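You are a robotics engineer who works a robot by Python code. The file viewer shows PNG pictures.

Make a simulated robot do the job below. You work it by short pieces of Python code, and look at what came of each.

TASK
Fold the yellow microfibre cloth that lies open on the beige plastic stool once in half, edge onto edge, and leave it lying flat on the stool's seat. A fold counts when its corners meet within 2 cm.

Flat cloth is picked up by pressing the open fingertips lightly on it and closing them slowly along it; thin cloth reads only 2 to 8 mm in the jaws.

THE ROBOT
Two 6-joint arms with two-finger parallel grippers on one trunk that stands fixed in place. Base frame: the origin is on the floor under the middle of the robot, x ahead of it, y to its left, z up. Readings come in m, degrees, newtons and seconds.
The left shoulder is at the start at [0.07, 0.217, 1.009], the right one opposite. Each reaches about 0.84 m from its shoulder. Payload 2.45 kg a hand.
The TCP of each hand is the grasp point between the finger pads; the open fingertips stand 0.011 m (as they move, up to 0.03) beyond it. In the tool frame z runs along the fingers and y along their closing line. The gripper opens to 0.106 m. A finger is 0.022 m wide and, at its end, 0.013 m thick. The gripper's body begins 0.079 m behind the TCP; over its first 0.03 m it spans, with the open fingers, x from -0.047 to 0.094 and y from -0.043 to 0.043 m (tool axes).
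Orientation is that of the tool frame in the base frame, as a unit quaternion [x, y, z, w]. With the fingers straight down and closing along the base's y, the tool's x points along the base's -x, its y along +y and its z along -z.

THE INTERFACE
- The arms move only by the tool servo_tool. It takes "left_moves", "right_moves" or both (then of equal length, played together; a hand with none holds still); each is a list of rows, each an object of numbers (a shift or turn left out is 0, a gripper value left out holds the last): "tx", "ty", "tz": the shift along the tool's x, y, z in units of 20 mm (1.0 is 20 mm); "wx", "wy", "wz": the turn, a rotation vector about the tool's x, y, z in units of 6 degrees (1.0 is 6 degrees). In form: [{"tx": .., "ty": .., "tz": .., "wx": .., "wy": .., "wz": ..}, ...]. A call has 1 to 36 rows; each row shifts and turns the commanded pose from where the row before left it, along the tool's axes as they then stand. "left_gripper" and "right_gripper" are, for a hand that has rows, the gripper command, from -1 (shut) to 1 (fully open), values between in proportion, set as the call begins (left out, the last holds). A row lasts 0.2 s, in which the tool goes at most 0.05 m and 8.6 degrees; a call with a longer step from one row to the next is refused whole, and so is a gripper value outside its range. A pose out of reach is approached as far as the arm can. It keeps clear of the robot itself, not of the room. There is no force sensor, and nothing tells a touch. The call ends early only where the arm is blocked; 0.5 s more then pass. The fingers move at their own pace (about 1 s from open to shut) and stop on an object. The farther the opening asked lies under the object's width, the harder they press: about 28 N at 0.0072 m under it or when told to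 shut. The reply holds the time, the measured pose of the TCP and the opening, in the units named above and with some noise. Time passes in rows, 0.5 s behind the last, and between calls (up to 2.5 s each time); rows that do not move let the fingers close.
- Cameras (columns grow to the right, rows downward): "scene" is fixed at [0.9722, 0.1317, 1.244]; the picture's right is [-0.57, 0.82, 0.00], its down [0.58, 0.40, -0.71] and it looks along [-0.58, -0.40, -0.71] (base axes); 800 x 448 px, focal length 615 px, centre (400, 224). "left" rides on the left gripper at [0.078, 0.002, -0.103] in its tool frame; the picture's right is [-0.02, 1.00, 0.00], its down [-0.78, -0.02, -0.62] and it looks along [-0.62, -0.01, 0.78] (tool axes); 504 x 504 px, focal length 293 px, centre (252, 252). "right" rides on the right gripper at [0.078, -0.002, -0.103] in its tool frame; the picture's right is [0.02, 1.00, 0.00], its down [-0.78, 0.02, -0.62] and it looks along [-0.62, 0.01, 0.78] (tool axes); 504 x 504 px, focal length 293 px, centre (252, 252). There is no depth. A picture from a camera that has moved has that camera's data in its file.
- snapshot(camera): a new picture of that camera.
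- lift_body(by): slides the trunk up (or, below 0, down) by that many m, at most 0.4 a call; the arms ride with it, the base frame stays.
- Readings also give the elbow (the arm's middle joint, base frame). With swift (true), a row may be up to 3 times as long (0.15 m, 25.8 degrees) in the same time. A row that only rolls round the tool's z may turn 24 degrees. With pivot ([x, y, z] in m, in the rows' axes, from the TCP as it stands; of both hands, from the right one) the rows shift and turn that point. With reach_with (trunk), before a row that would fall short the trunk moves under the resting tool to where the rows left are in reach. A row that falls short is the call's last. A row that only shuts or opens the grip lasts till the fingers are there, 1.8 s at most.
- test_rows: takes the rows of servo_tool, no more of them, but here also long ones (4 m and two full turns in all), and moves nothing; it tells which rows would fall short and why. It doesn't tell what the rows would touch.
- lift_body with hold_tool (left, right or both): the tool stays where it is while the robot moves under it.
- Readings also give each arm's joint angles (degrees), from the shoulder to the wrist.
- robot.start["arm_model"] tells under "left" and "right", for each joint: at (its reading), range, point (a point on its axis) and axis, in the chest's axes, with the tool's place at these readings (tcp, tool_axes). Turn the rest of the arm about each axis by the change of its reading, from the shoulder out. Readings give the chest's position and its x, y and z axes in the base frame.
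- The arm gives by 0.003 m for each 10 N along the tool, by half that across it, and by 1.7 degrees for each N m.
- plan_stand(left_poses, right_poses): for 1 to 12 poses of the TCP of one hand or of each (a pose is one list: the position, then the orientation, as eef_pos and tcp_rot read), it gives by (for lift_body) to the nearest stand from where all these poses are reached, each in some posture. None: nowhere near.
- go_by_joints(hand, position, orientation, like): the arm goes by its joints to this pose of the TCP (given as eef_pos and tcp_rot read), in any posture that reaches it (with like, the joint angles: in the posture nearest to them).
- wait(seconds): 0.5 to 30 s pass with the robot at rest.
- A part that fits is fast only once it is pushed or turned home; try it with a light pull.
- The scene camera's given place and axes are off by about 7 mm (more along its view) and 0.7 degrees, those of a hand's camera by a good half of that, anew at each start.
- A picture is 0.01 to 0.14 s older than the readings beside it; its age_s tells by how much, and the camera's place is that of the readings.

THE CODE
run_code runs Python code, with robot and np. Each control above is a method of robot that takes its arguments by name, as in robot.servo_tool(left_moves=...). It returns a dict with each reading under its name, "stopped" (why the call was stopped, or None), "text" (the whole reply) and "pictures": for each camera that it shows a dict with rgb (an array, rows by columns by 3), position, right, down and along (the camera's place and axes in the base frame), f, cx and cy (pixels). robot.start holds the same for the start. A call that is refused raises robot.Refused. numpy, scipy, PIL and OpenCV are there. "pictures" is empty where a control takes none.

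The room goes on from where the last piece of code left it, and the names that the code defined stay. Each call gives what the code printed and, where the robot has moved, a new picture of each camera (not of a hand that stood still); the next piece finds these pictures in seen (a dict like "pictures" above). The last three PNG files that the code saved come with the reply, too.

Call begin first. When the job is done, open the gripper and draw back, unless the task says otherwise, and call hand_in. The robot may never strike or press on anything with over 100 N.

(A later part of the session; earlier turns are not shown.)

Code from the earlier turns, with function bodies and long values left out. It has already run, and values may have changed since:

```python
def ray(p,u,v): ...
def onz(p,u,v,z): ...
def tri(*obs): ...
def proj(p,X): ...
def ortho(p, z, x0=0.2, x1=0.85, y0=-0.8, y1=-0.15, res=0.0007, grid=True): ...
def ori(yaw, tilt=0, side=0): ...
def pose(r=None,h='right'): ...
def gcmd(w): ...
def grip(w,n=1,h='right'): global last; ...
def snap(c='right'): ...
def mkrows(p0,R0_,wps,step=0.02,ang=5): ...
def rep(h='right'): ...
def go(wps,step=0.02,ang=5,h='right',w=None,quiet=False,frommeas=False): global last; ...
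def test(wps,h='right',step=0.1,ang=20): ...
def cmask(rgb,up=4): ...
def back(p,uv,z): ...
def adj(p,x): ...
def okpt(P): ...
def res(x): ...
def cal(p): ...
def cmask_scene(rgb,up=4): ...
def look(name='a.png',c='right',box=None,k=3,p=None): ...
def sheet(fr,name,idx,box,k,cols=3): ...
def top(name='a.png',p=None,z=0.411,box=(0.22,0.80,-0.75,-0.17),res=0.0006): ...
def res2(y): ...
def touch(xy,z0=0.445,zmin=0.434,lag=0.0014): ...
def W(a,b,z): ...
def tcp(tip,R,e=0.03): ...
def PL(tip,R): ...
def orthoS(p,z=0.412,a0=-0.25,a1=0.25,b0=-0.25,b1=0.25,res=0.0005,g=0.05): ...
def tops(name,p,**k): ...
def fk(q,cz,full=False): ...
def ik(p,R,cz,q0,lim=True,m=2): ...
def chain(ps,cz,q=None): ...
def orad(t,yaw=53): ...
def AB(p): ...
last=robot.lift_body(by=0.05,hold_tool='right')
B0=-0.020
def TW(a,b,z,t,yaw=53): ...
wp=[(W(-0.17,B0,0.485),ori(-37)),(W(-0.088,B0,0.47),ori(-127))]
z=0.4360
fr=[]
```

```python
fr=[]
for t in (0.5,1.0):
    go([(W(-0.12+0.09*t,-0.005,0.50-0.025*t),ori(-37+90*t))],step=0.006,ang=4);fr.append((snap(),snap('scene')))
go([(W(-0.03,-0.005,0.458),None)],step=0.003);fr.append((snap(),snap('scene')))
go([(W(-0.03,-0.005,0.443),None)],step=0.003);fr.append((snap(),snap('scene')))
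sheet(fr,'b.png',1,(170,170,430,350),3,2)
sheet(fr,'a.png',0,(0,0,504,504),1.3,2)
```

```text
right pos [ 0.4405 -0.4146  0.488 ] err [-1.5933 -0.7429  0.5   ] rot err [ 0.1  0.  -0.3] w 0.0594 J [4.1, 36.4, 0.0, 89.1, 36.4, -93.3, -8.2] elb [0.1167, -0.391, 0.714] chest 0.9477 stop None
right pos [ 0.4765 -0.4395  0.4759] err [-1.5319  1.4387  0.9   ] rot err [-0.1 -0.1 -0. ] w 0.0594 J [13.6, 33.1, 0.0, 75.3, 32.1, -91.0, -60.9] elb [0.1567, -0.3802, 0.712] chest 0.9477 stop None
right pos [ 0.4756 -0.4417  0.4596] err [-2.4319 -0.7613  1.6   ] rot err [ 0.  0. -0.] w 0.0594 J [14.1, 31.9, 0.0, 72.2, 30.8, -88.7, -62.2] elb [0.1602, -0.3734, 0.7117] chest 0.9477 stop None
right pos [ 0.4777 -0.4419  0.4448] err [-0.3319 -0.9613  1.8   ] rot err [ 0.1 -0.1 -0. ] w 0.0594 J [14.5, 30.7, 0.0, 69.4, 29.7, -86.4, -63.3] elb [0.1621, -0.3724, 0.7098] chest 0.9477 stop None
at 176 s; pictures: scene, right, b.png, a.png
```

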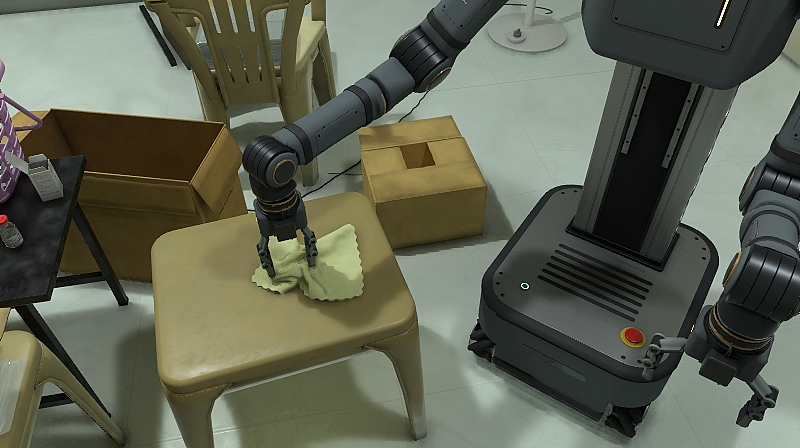

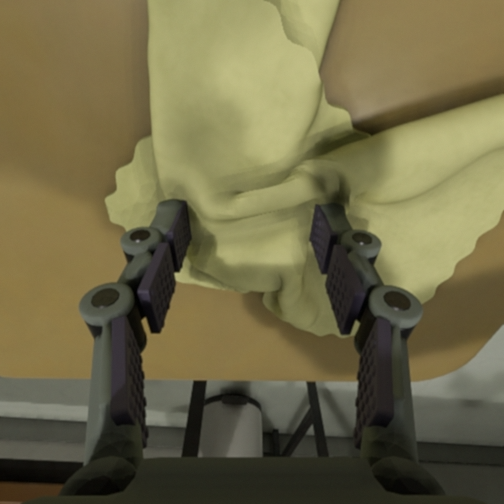

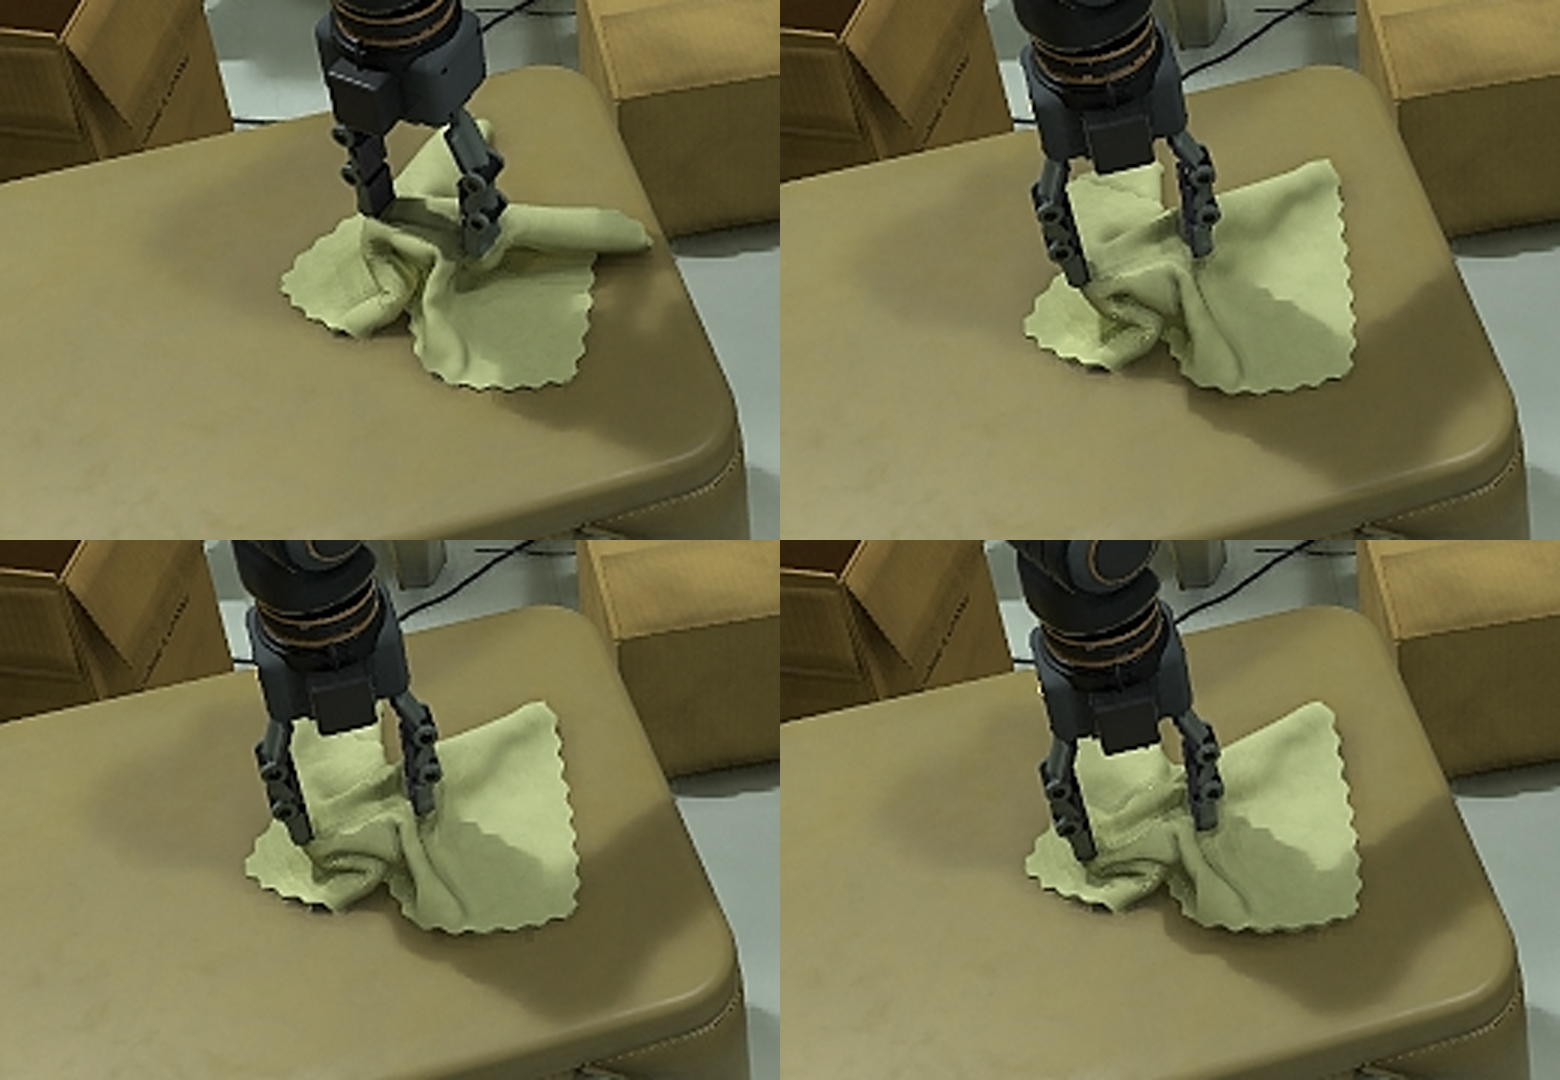

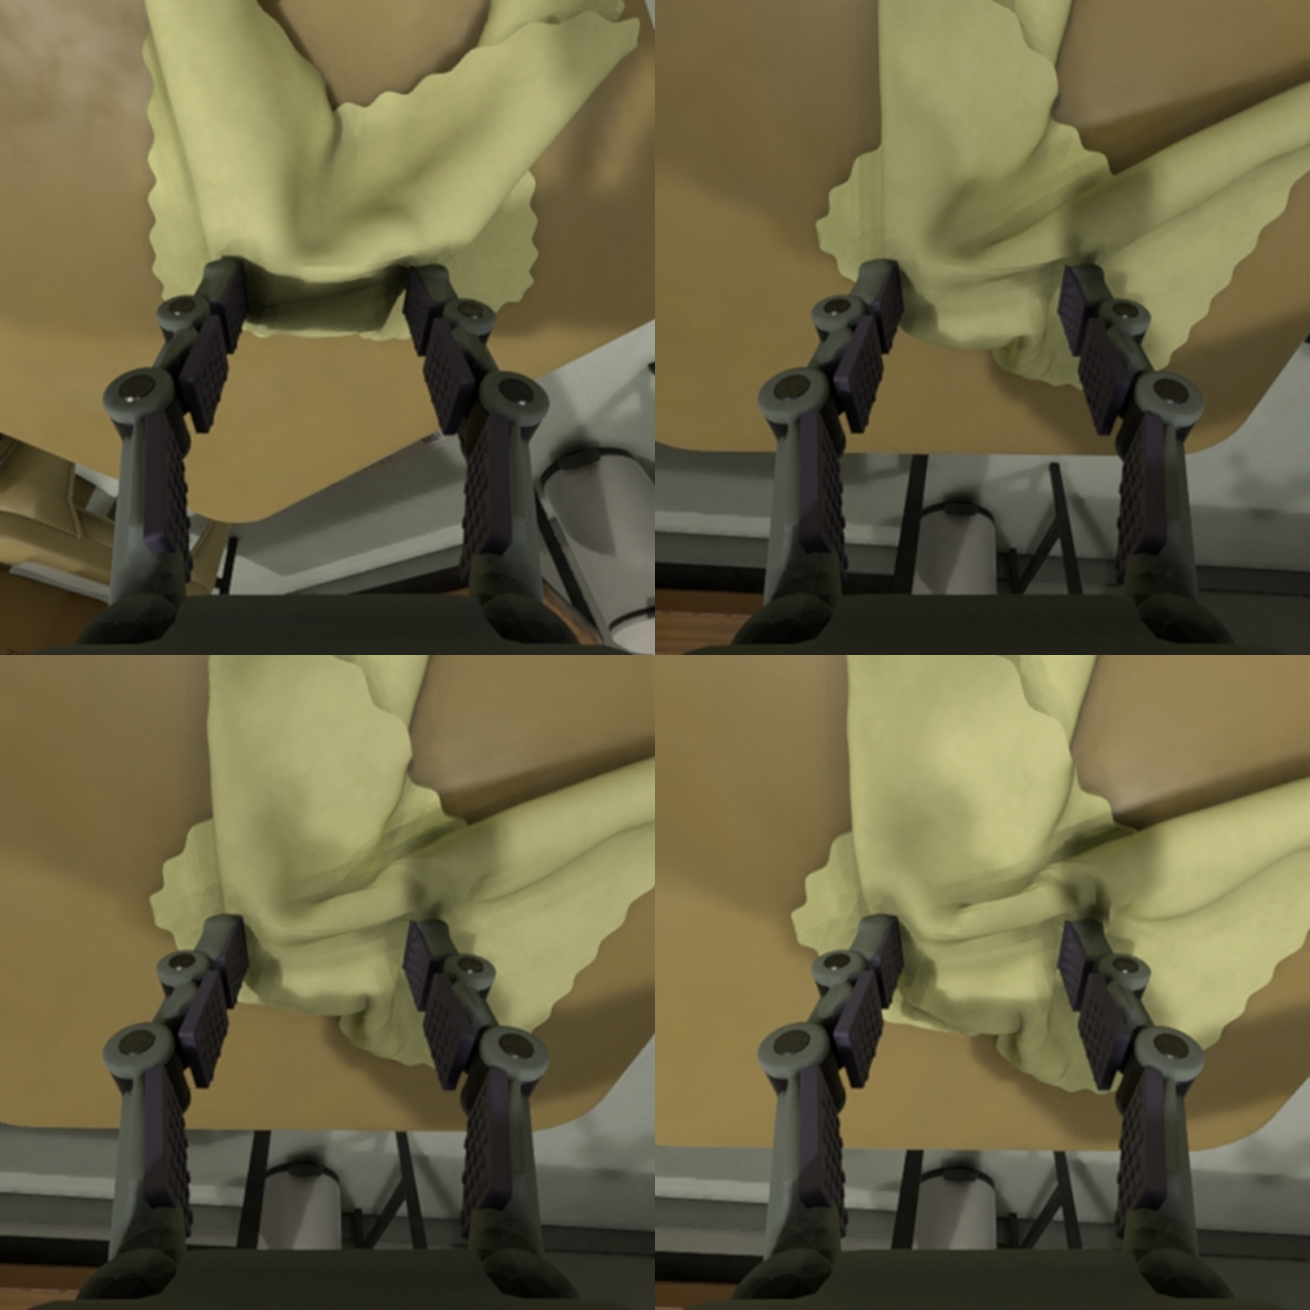

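```python
fr=[]
go([(W(-0.032,-0.005,0.452),None)],step=0.003)
for a in (-0.06,-0.085,-0.11):
    go([(W(a,-0.005,0.452),None)],step=0.004);fr.append((snap(),snap('scene')))
sheet(fr,'b.png',1,(200,170,430,330),3.2,2)
tops('a.png',fr[-1][1])
```

```text
right pos [ 0.4748 -0.4394  0.4539] err [-1.6346  0.3351  1.9   ] rot err [-0.1 -0.1 -0. ] w 0.0594 J [13.8, 31.4, 0.0, 71.7, 30.4, -87.8, -62.4] elb [0.1564, -0.3747, 0.7089] chest 0.9477 stop None
right pos [ 0.4527 -0.4227  0.4538] err [-1.3728  0.1843  1.8   ] rot err [-0.1 -0.1 -0. ] w 0.0594 J [7.5, 32.6, 0.0, 79.9, 32.2, -88.7, -58.3] elb [0.1323, -0.3768, 0.7052] chest 0.9477 stop None
right pos [ 0.4336 -0.4077  0.4536] err [-0.5069  0.1389  1.6   ] rot err [ 0.1 -0.1 -0. ] w 0.0594 J [2.4, 33.3, 0.0, 86.3, 33.3, -89.0, -55.0] elb [0.1108, -0.38, 0.7017] chest 0.9477 stop None
right pos [ 0.4129 -0.3931  0.4527] err [-1.241  -0.3065  0.7   ] rot err [-0.1 -0.1 -0. ] w 0.0594 J [-2.4, 33.7, 0.0, 92.1, 33.6, -89.2, -51.8] elb [0.0882, -0.3832, 0.6994] chest 0.9477 stop None
at 183 s; pictures: scene, right, b.png, a.png
```

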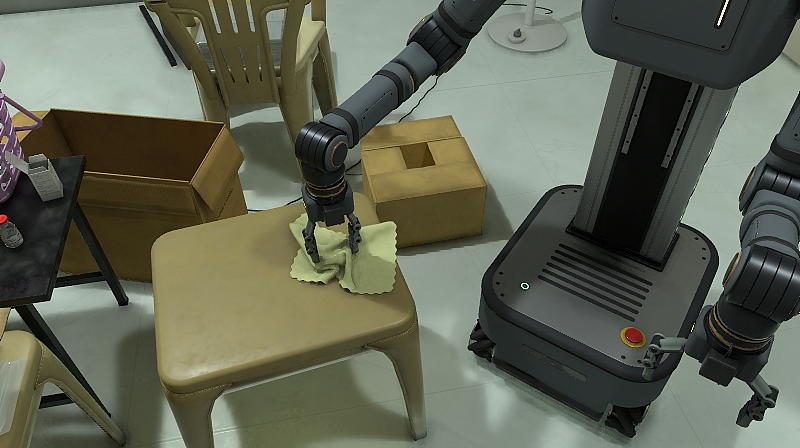

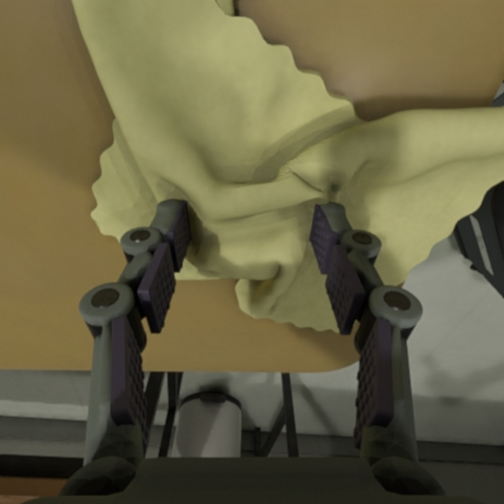

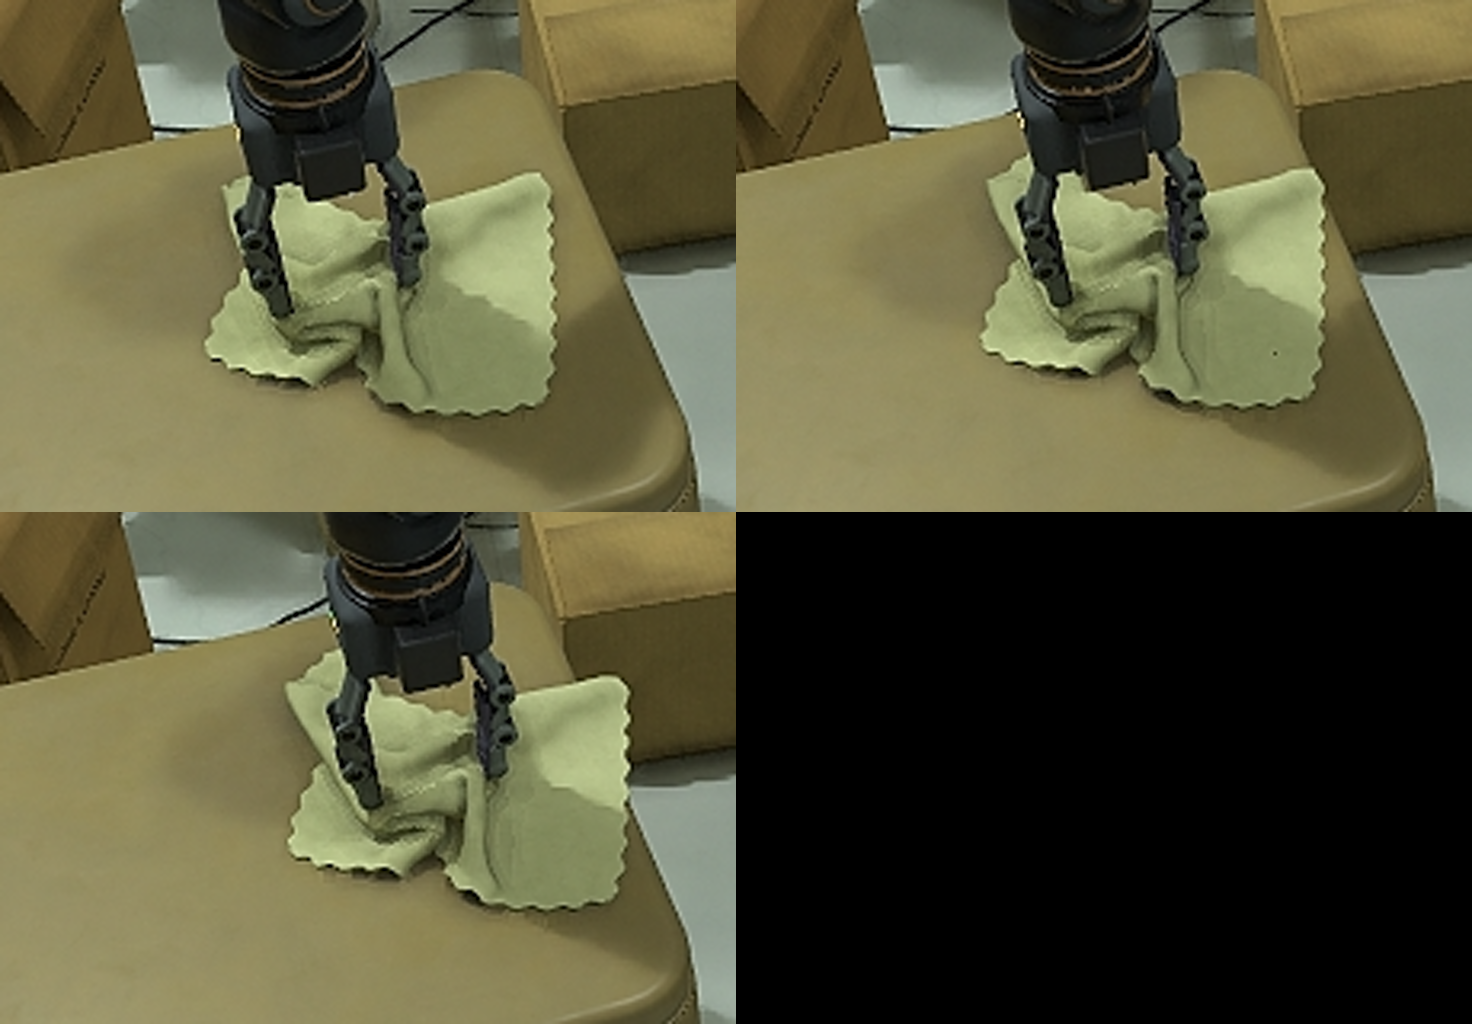

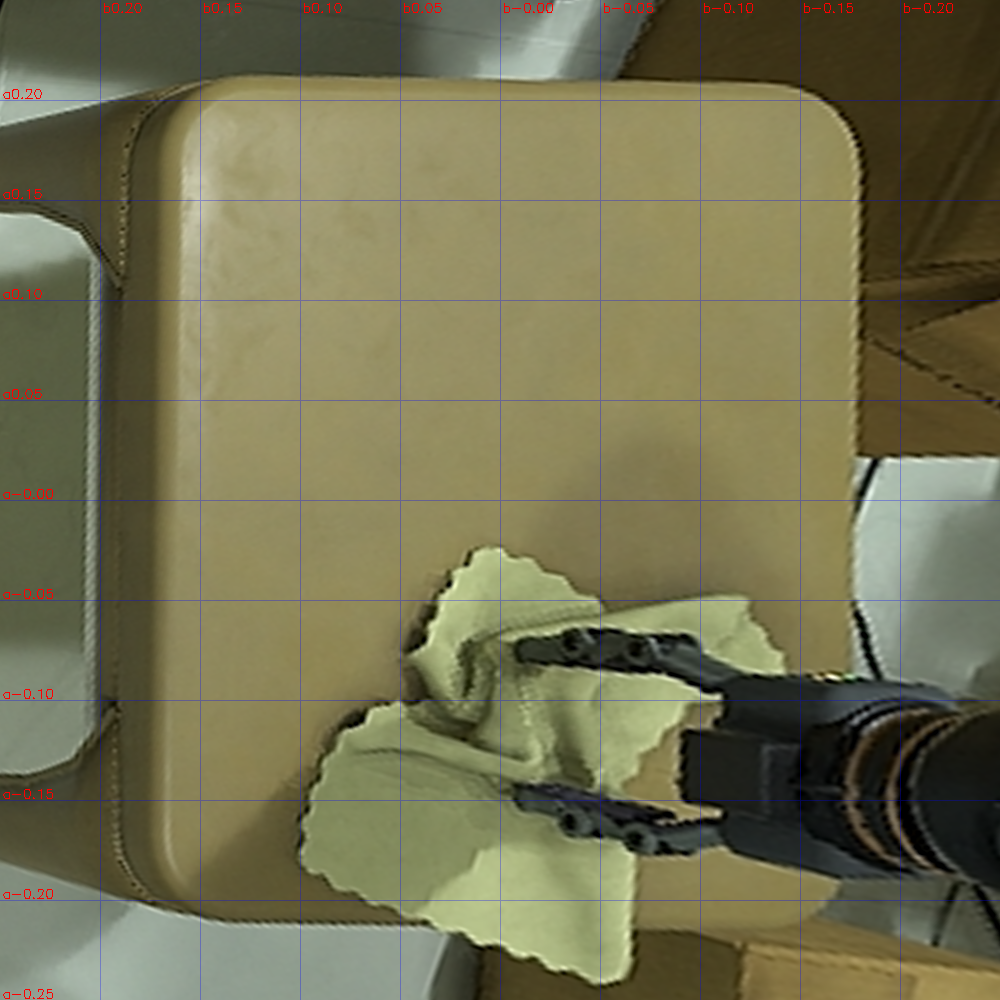

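```python
go([(W(-0.122,-0.02,0.452),ori(72))],step=0.003,ang=3)
fr=[(snap(),snap('scene'))]
grip(0.07,3);fr.append((snap(),snap('scene')))
go([(W(-0.122,-0.02,0.466),None)],step=0.003);fr.append((snap(),snap('scene')))
go([(W(-0.122,-0.02,0.478),None)],step=0.003);fr.append((snap(),snap('scene')))
sheet(fr,'b.png',1,(260,170,430,320),4.4,2)
sheet(fr,'a.png',0,(0,0,504,380),1.4,2)
```

```text
right pos [ 0.3944 -0.3985  0.453 ] err [-1.1302 -0.9487  1.    ] rot err [ 0.2  0.1 -0.2] w 0.0594 J [-6.6, 37.4, 0.0, 95.1, 37.2, -87.4, -68.7] elb [0.0718, -0.3961, 0.7096] chest 0.9477 stop None
right pos [ 0.3952 -0.398   0.4681] err [-0.3302 -0.4487  2.1   ] rot err [ 0.2  0.1 -0.1] w 0.0695 J [-6.8, 39.2, 0.0, 97.1, 39.0, -88.8, -67.4] elb [0.0721, -0.407, 0.7175] chest 0.9477 stop None
right pos [ 0.3955 -0.3975  0.4789] err [-0.0302  0.0513  0.9   ] rot err [ 0.1  0.2 -0.1] w 0.0695 J [-7.2, 41.1, 0.0, 99.0, 40.9, -89.7, -66.0] elb [0.0723, -0.4129, 0.7201] chest 0.9477 stop None
at 189 s; pictures: scene, right, b.png, a.png
```

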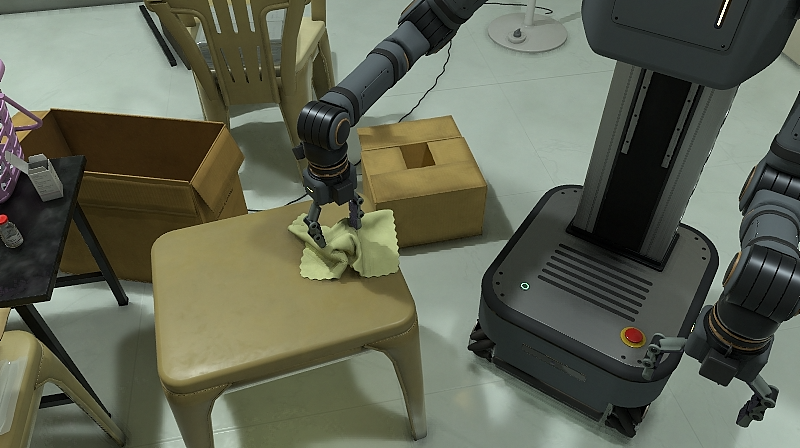

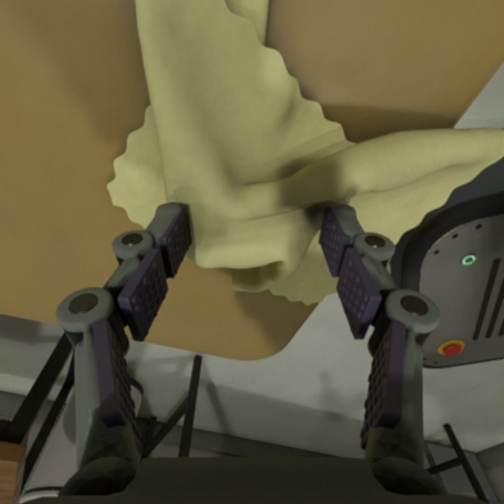

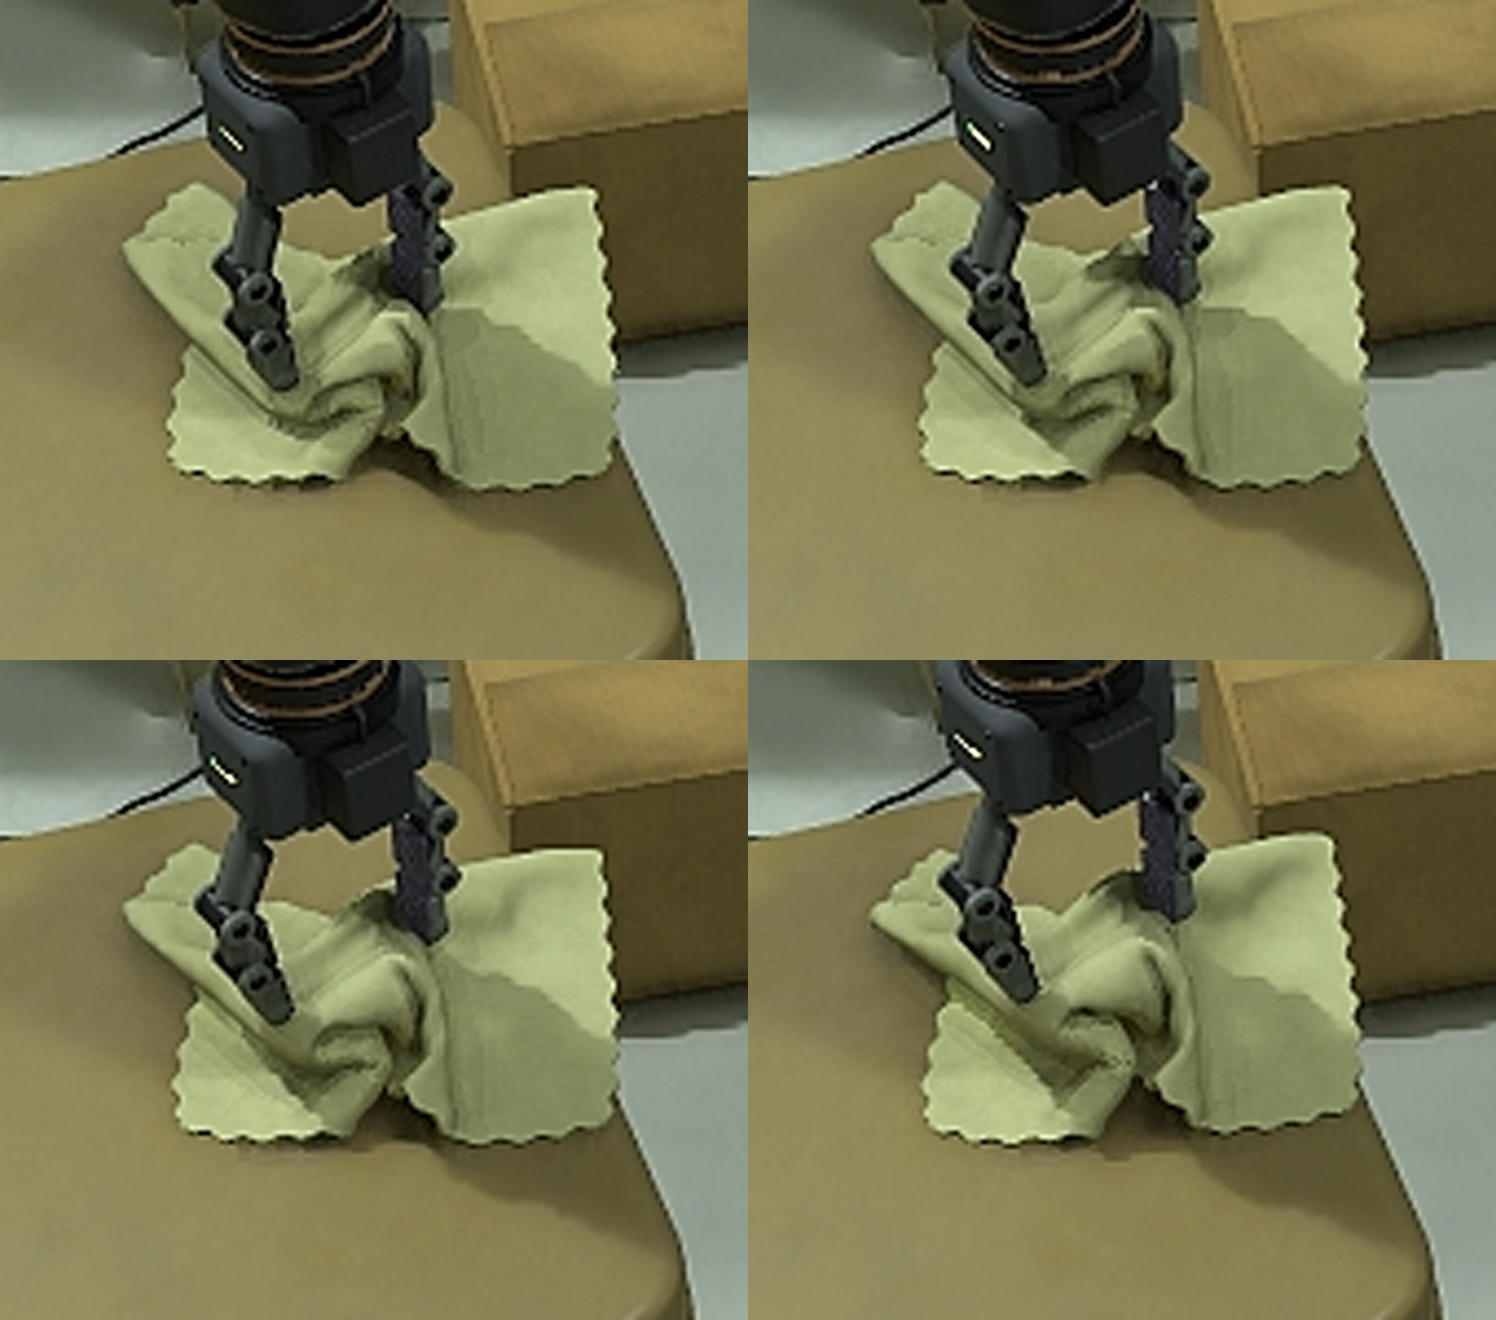

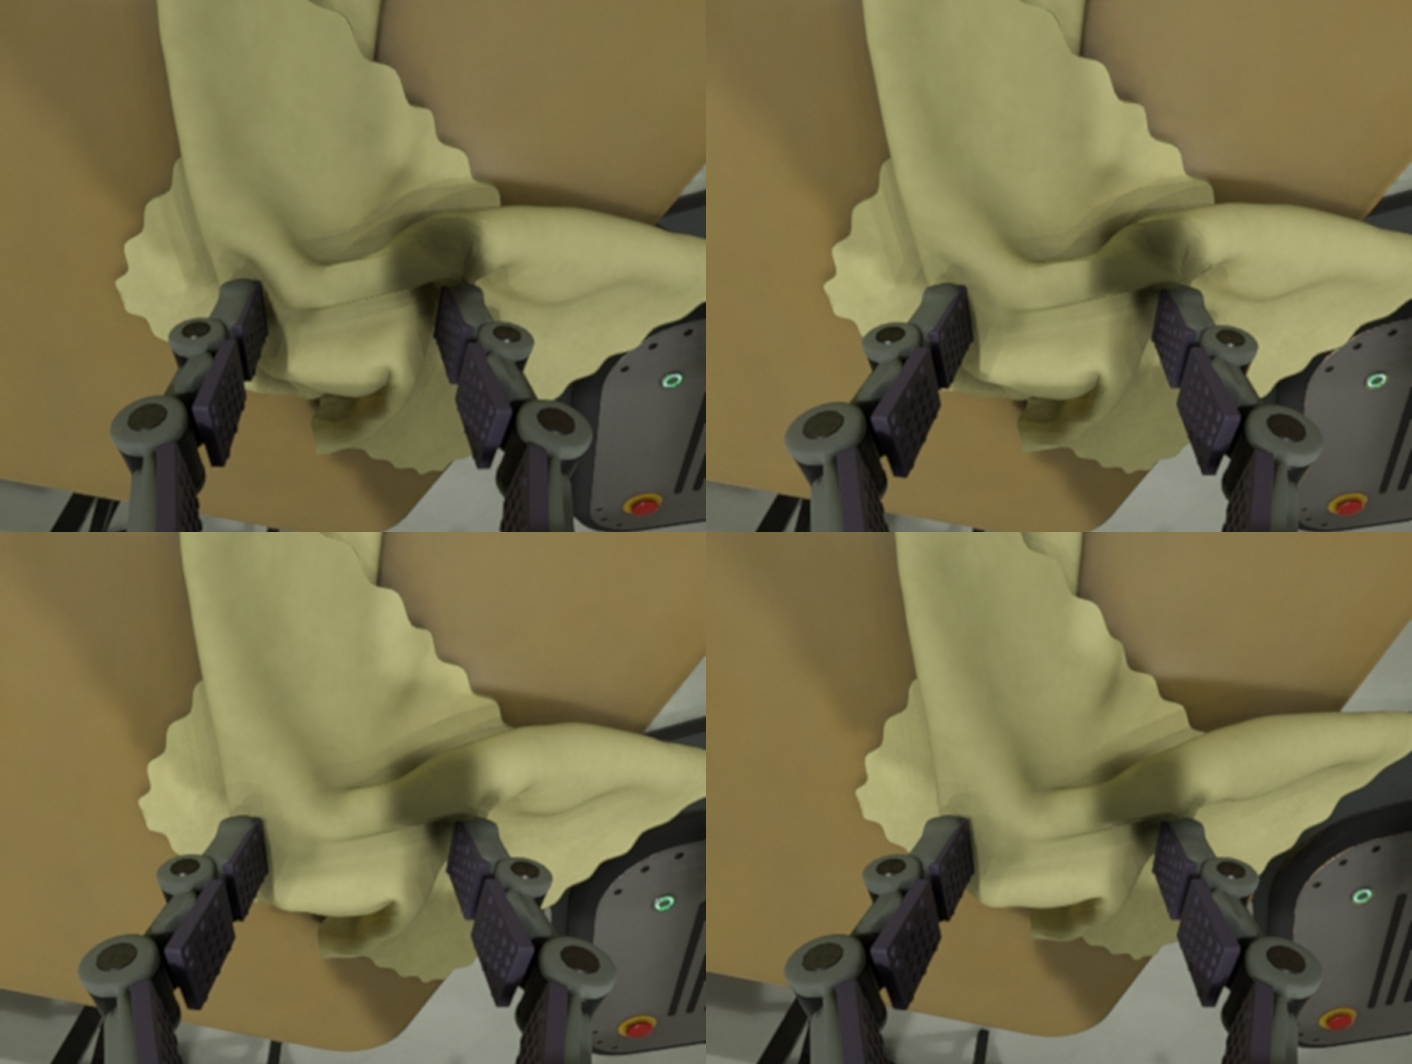

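```python
fr=[]
go([(W(-0.122,-0.02,0.468),None)],step=0.003,quiet=True)
for w in (0.08,0.09,0.106):
    grip(w,2);print(last['right_gripper_width']);fr.append((snap(),snap('scene')))
go([(W(-0.122,-0.02,0.478),None)],step=0.003);fr.append((snap(),snap('scene')))
sheet(fr,'b.png',1,(260,170,430,320),4.4,2)
sheet(fr,'a.png',0,(0,0,504,380),1.4,2)
```

```text
0.0798
0.09
0.1066
right pos [ 0.3932 -0.3979  0.4792] err [-2.3302 -0.3487  1.2   ] rot err [-0.1  0.2 -0.2] w 0.1066 J [-7.4, 41.1, 0.0, 99.4, 40.6, -89.8, -65.6] elb [0.069, -0.4117, 0.72] chest 0.9477 stop None
at 194 s; pictures: scene, right, b.png, a.png
```

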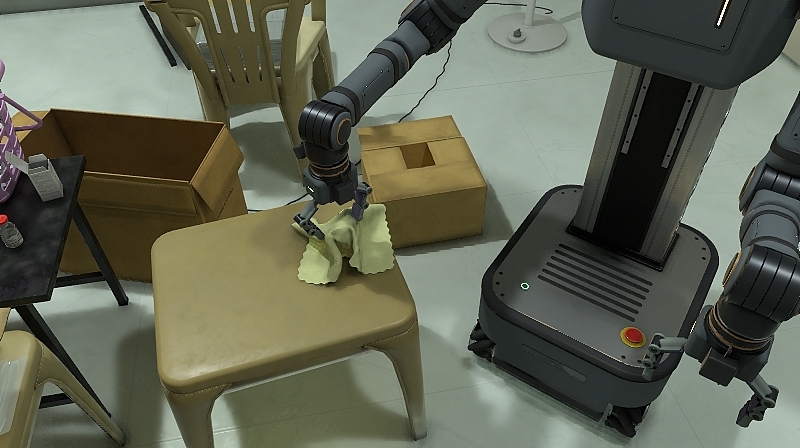

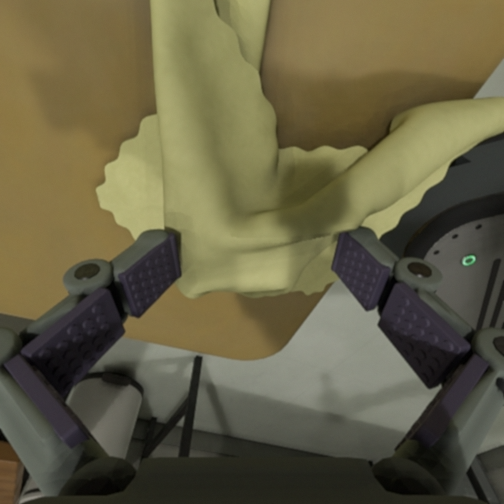

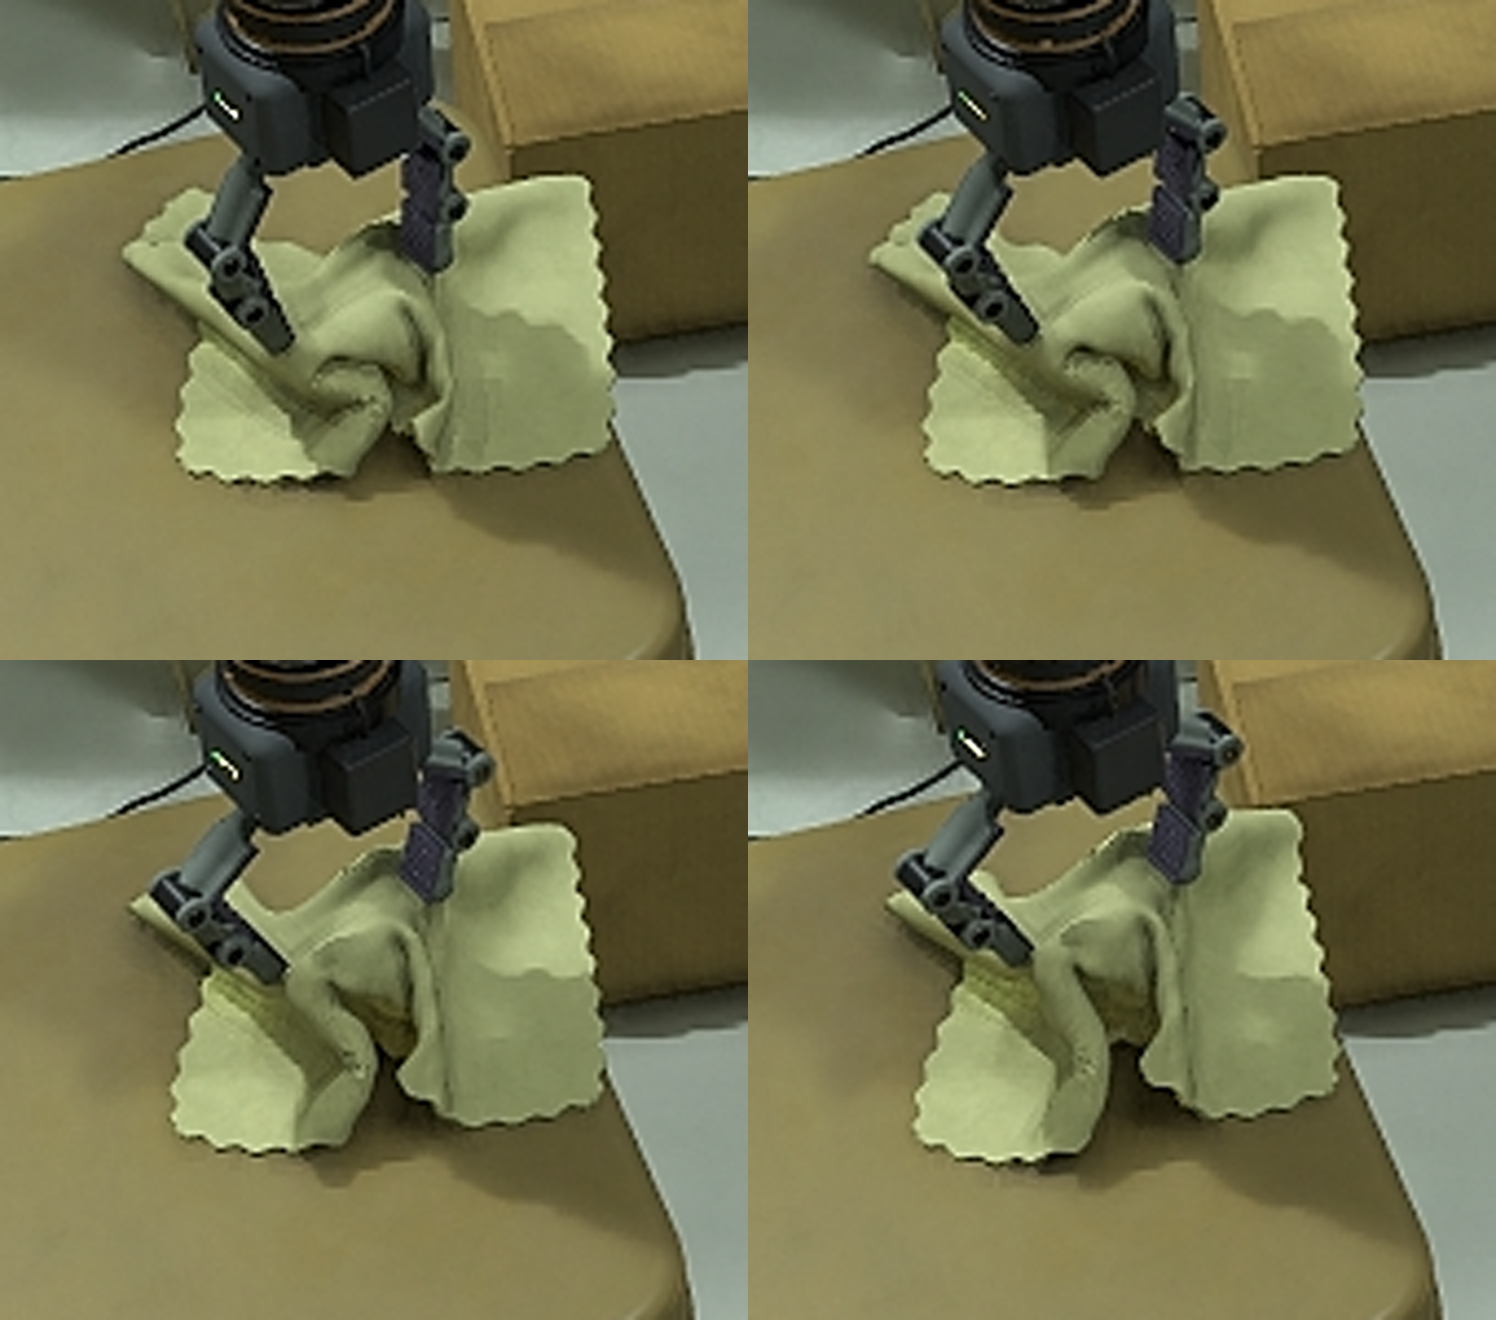

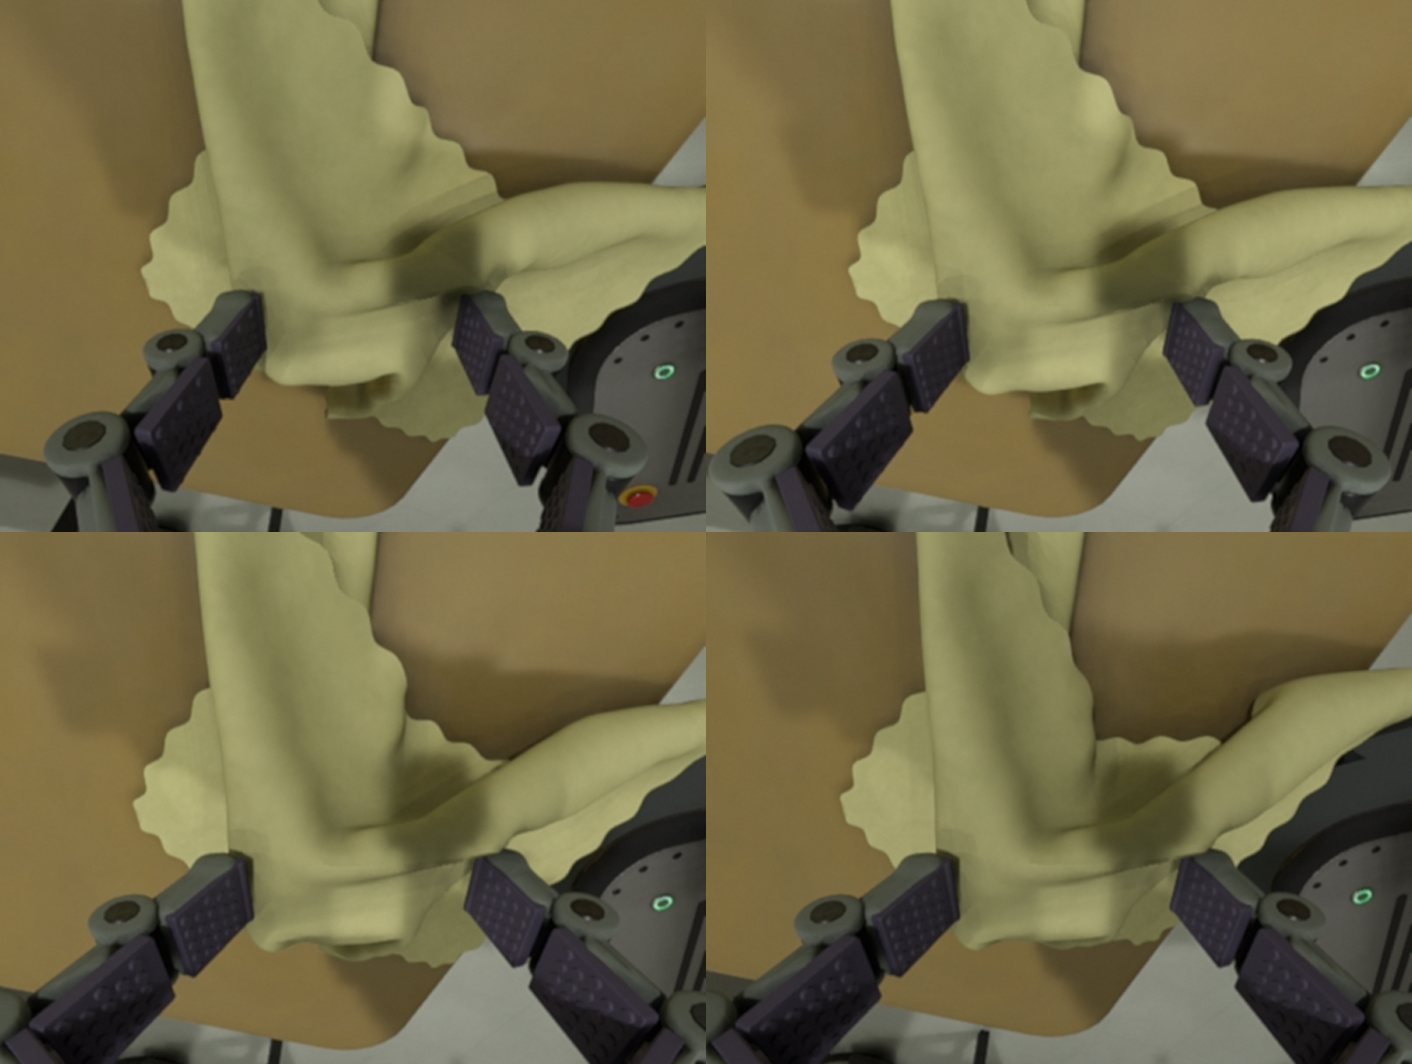

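```python
fr=[]
for w in (0.07,0.055,0.04,0.025):
    grip(w,3);print(last['right_gripper_width']);fr.append((snap(),snap('scene')))
sheet(fr,'b.png',1,(260,170,430,320),4.4,2)
sheet(fr,'a.png',0,(110,120,400,340),2.5,2)
```

```text
0.0697
0.0534
0.0386
0.0248
at 208 s; pictures: scene, right, b.png, a.png
```

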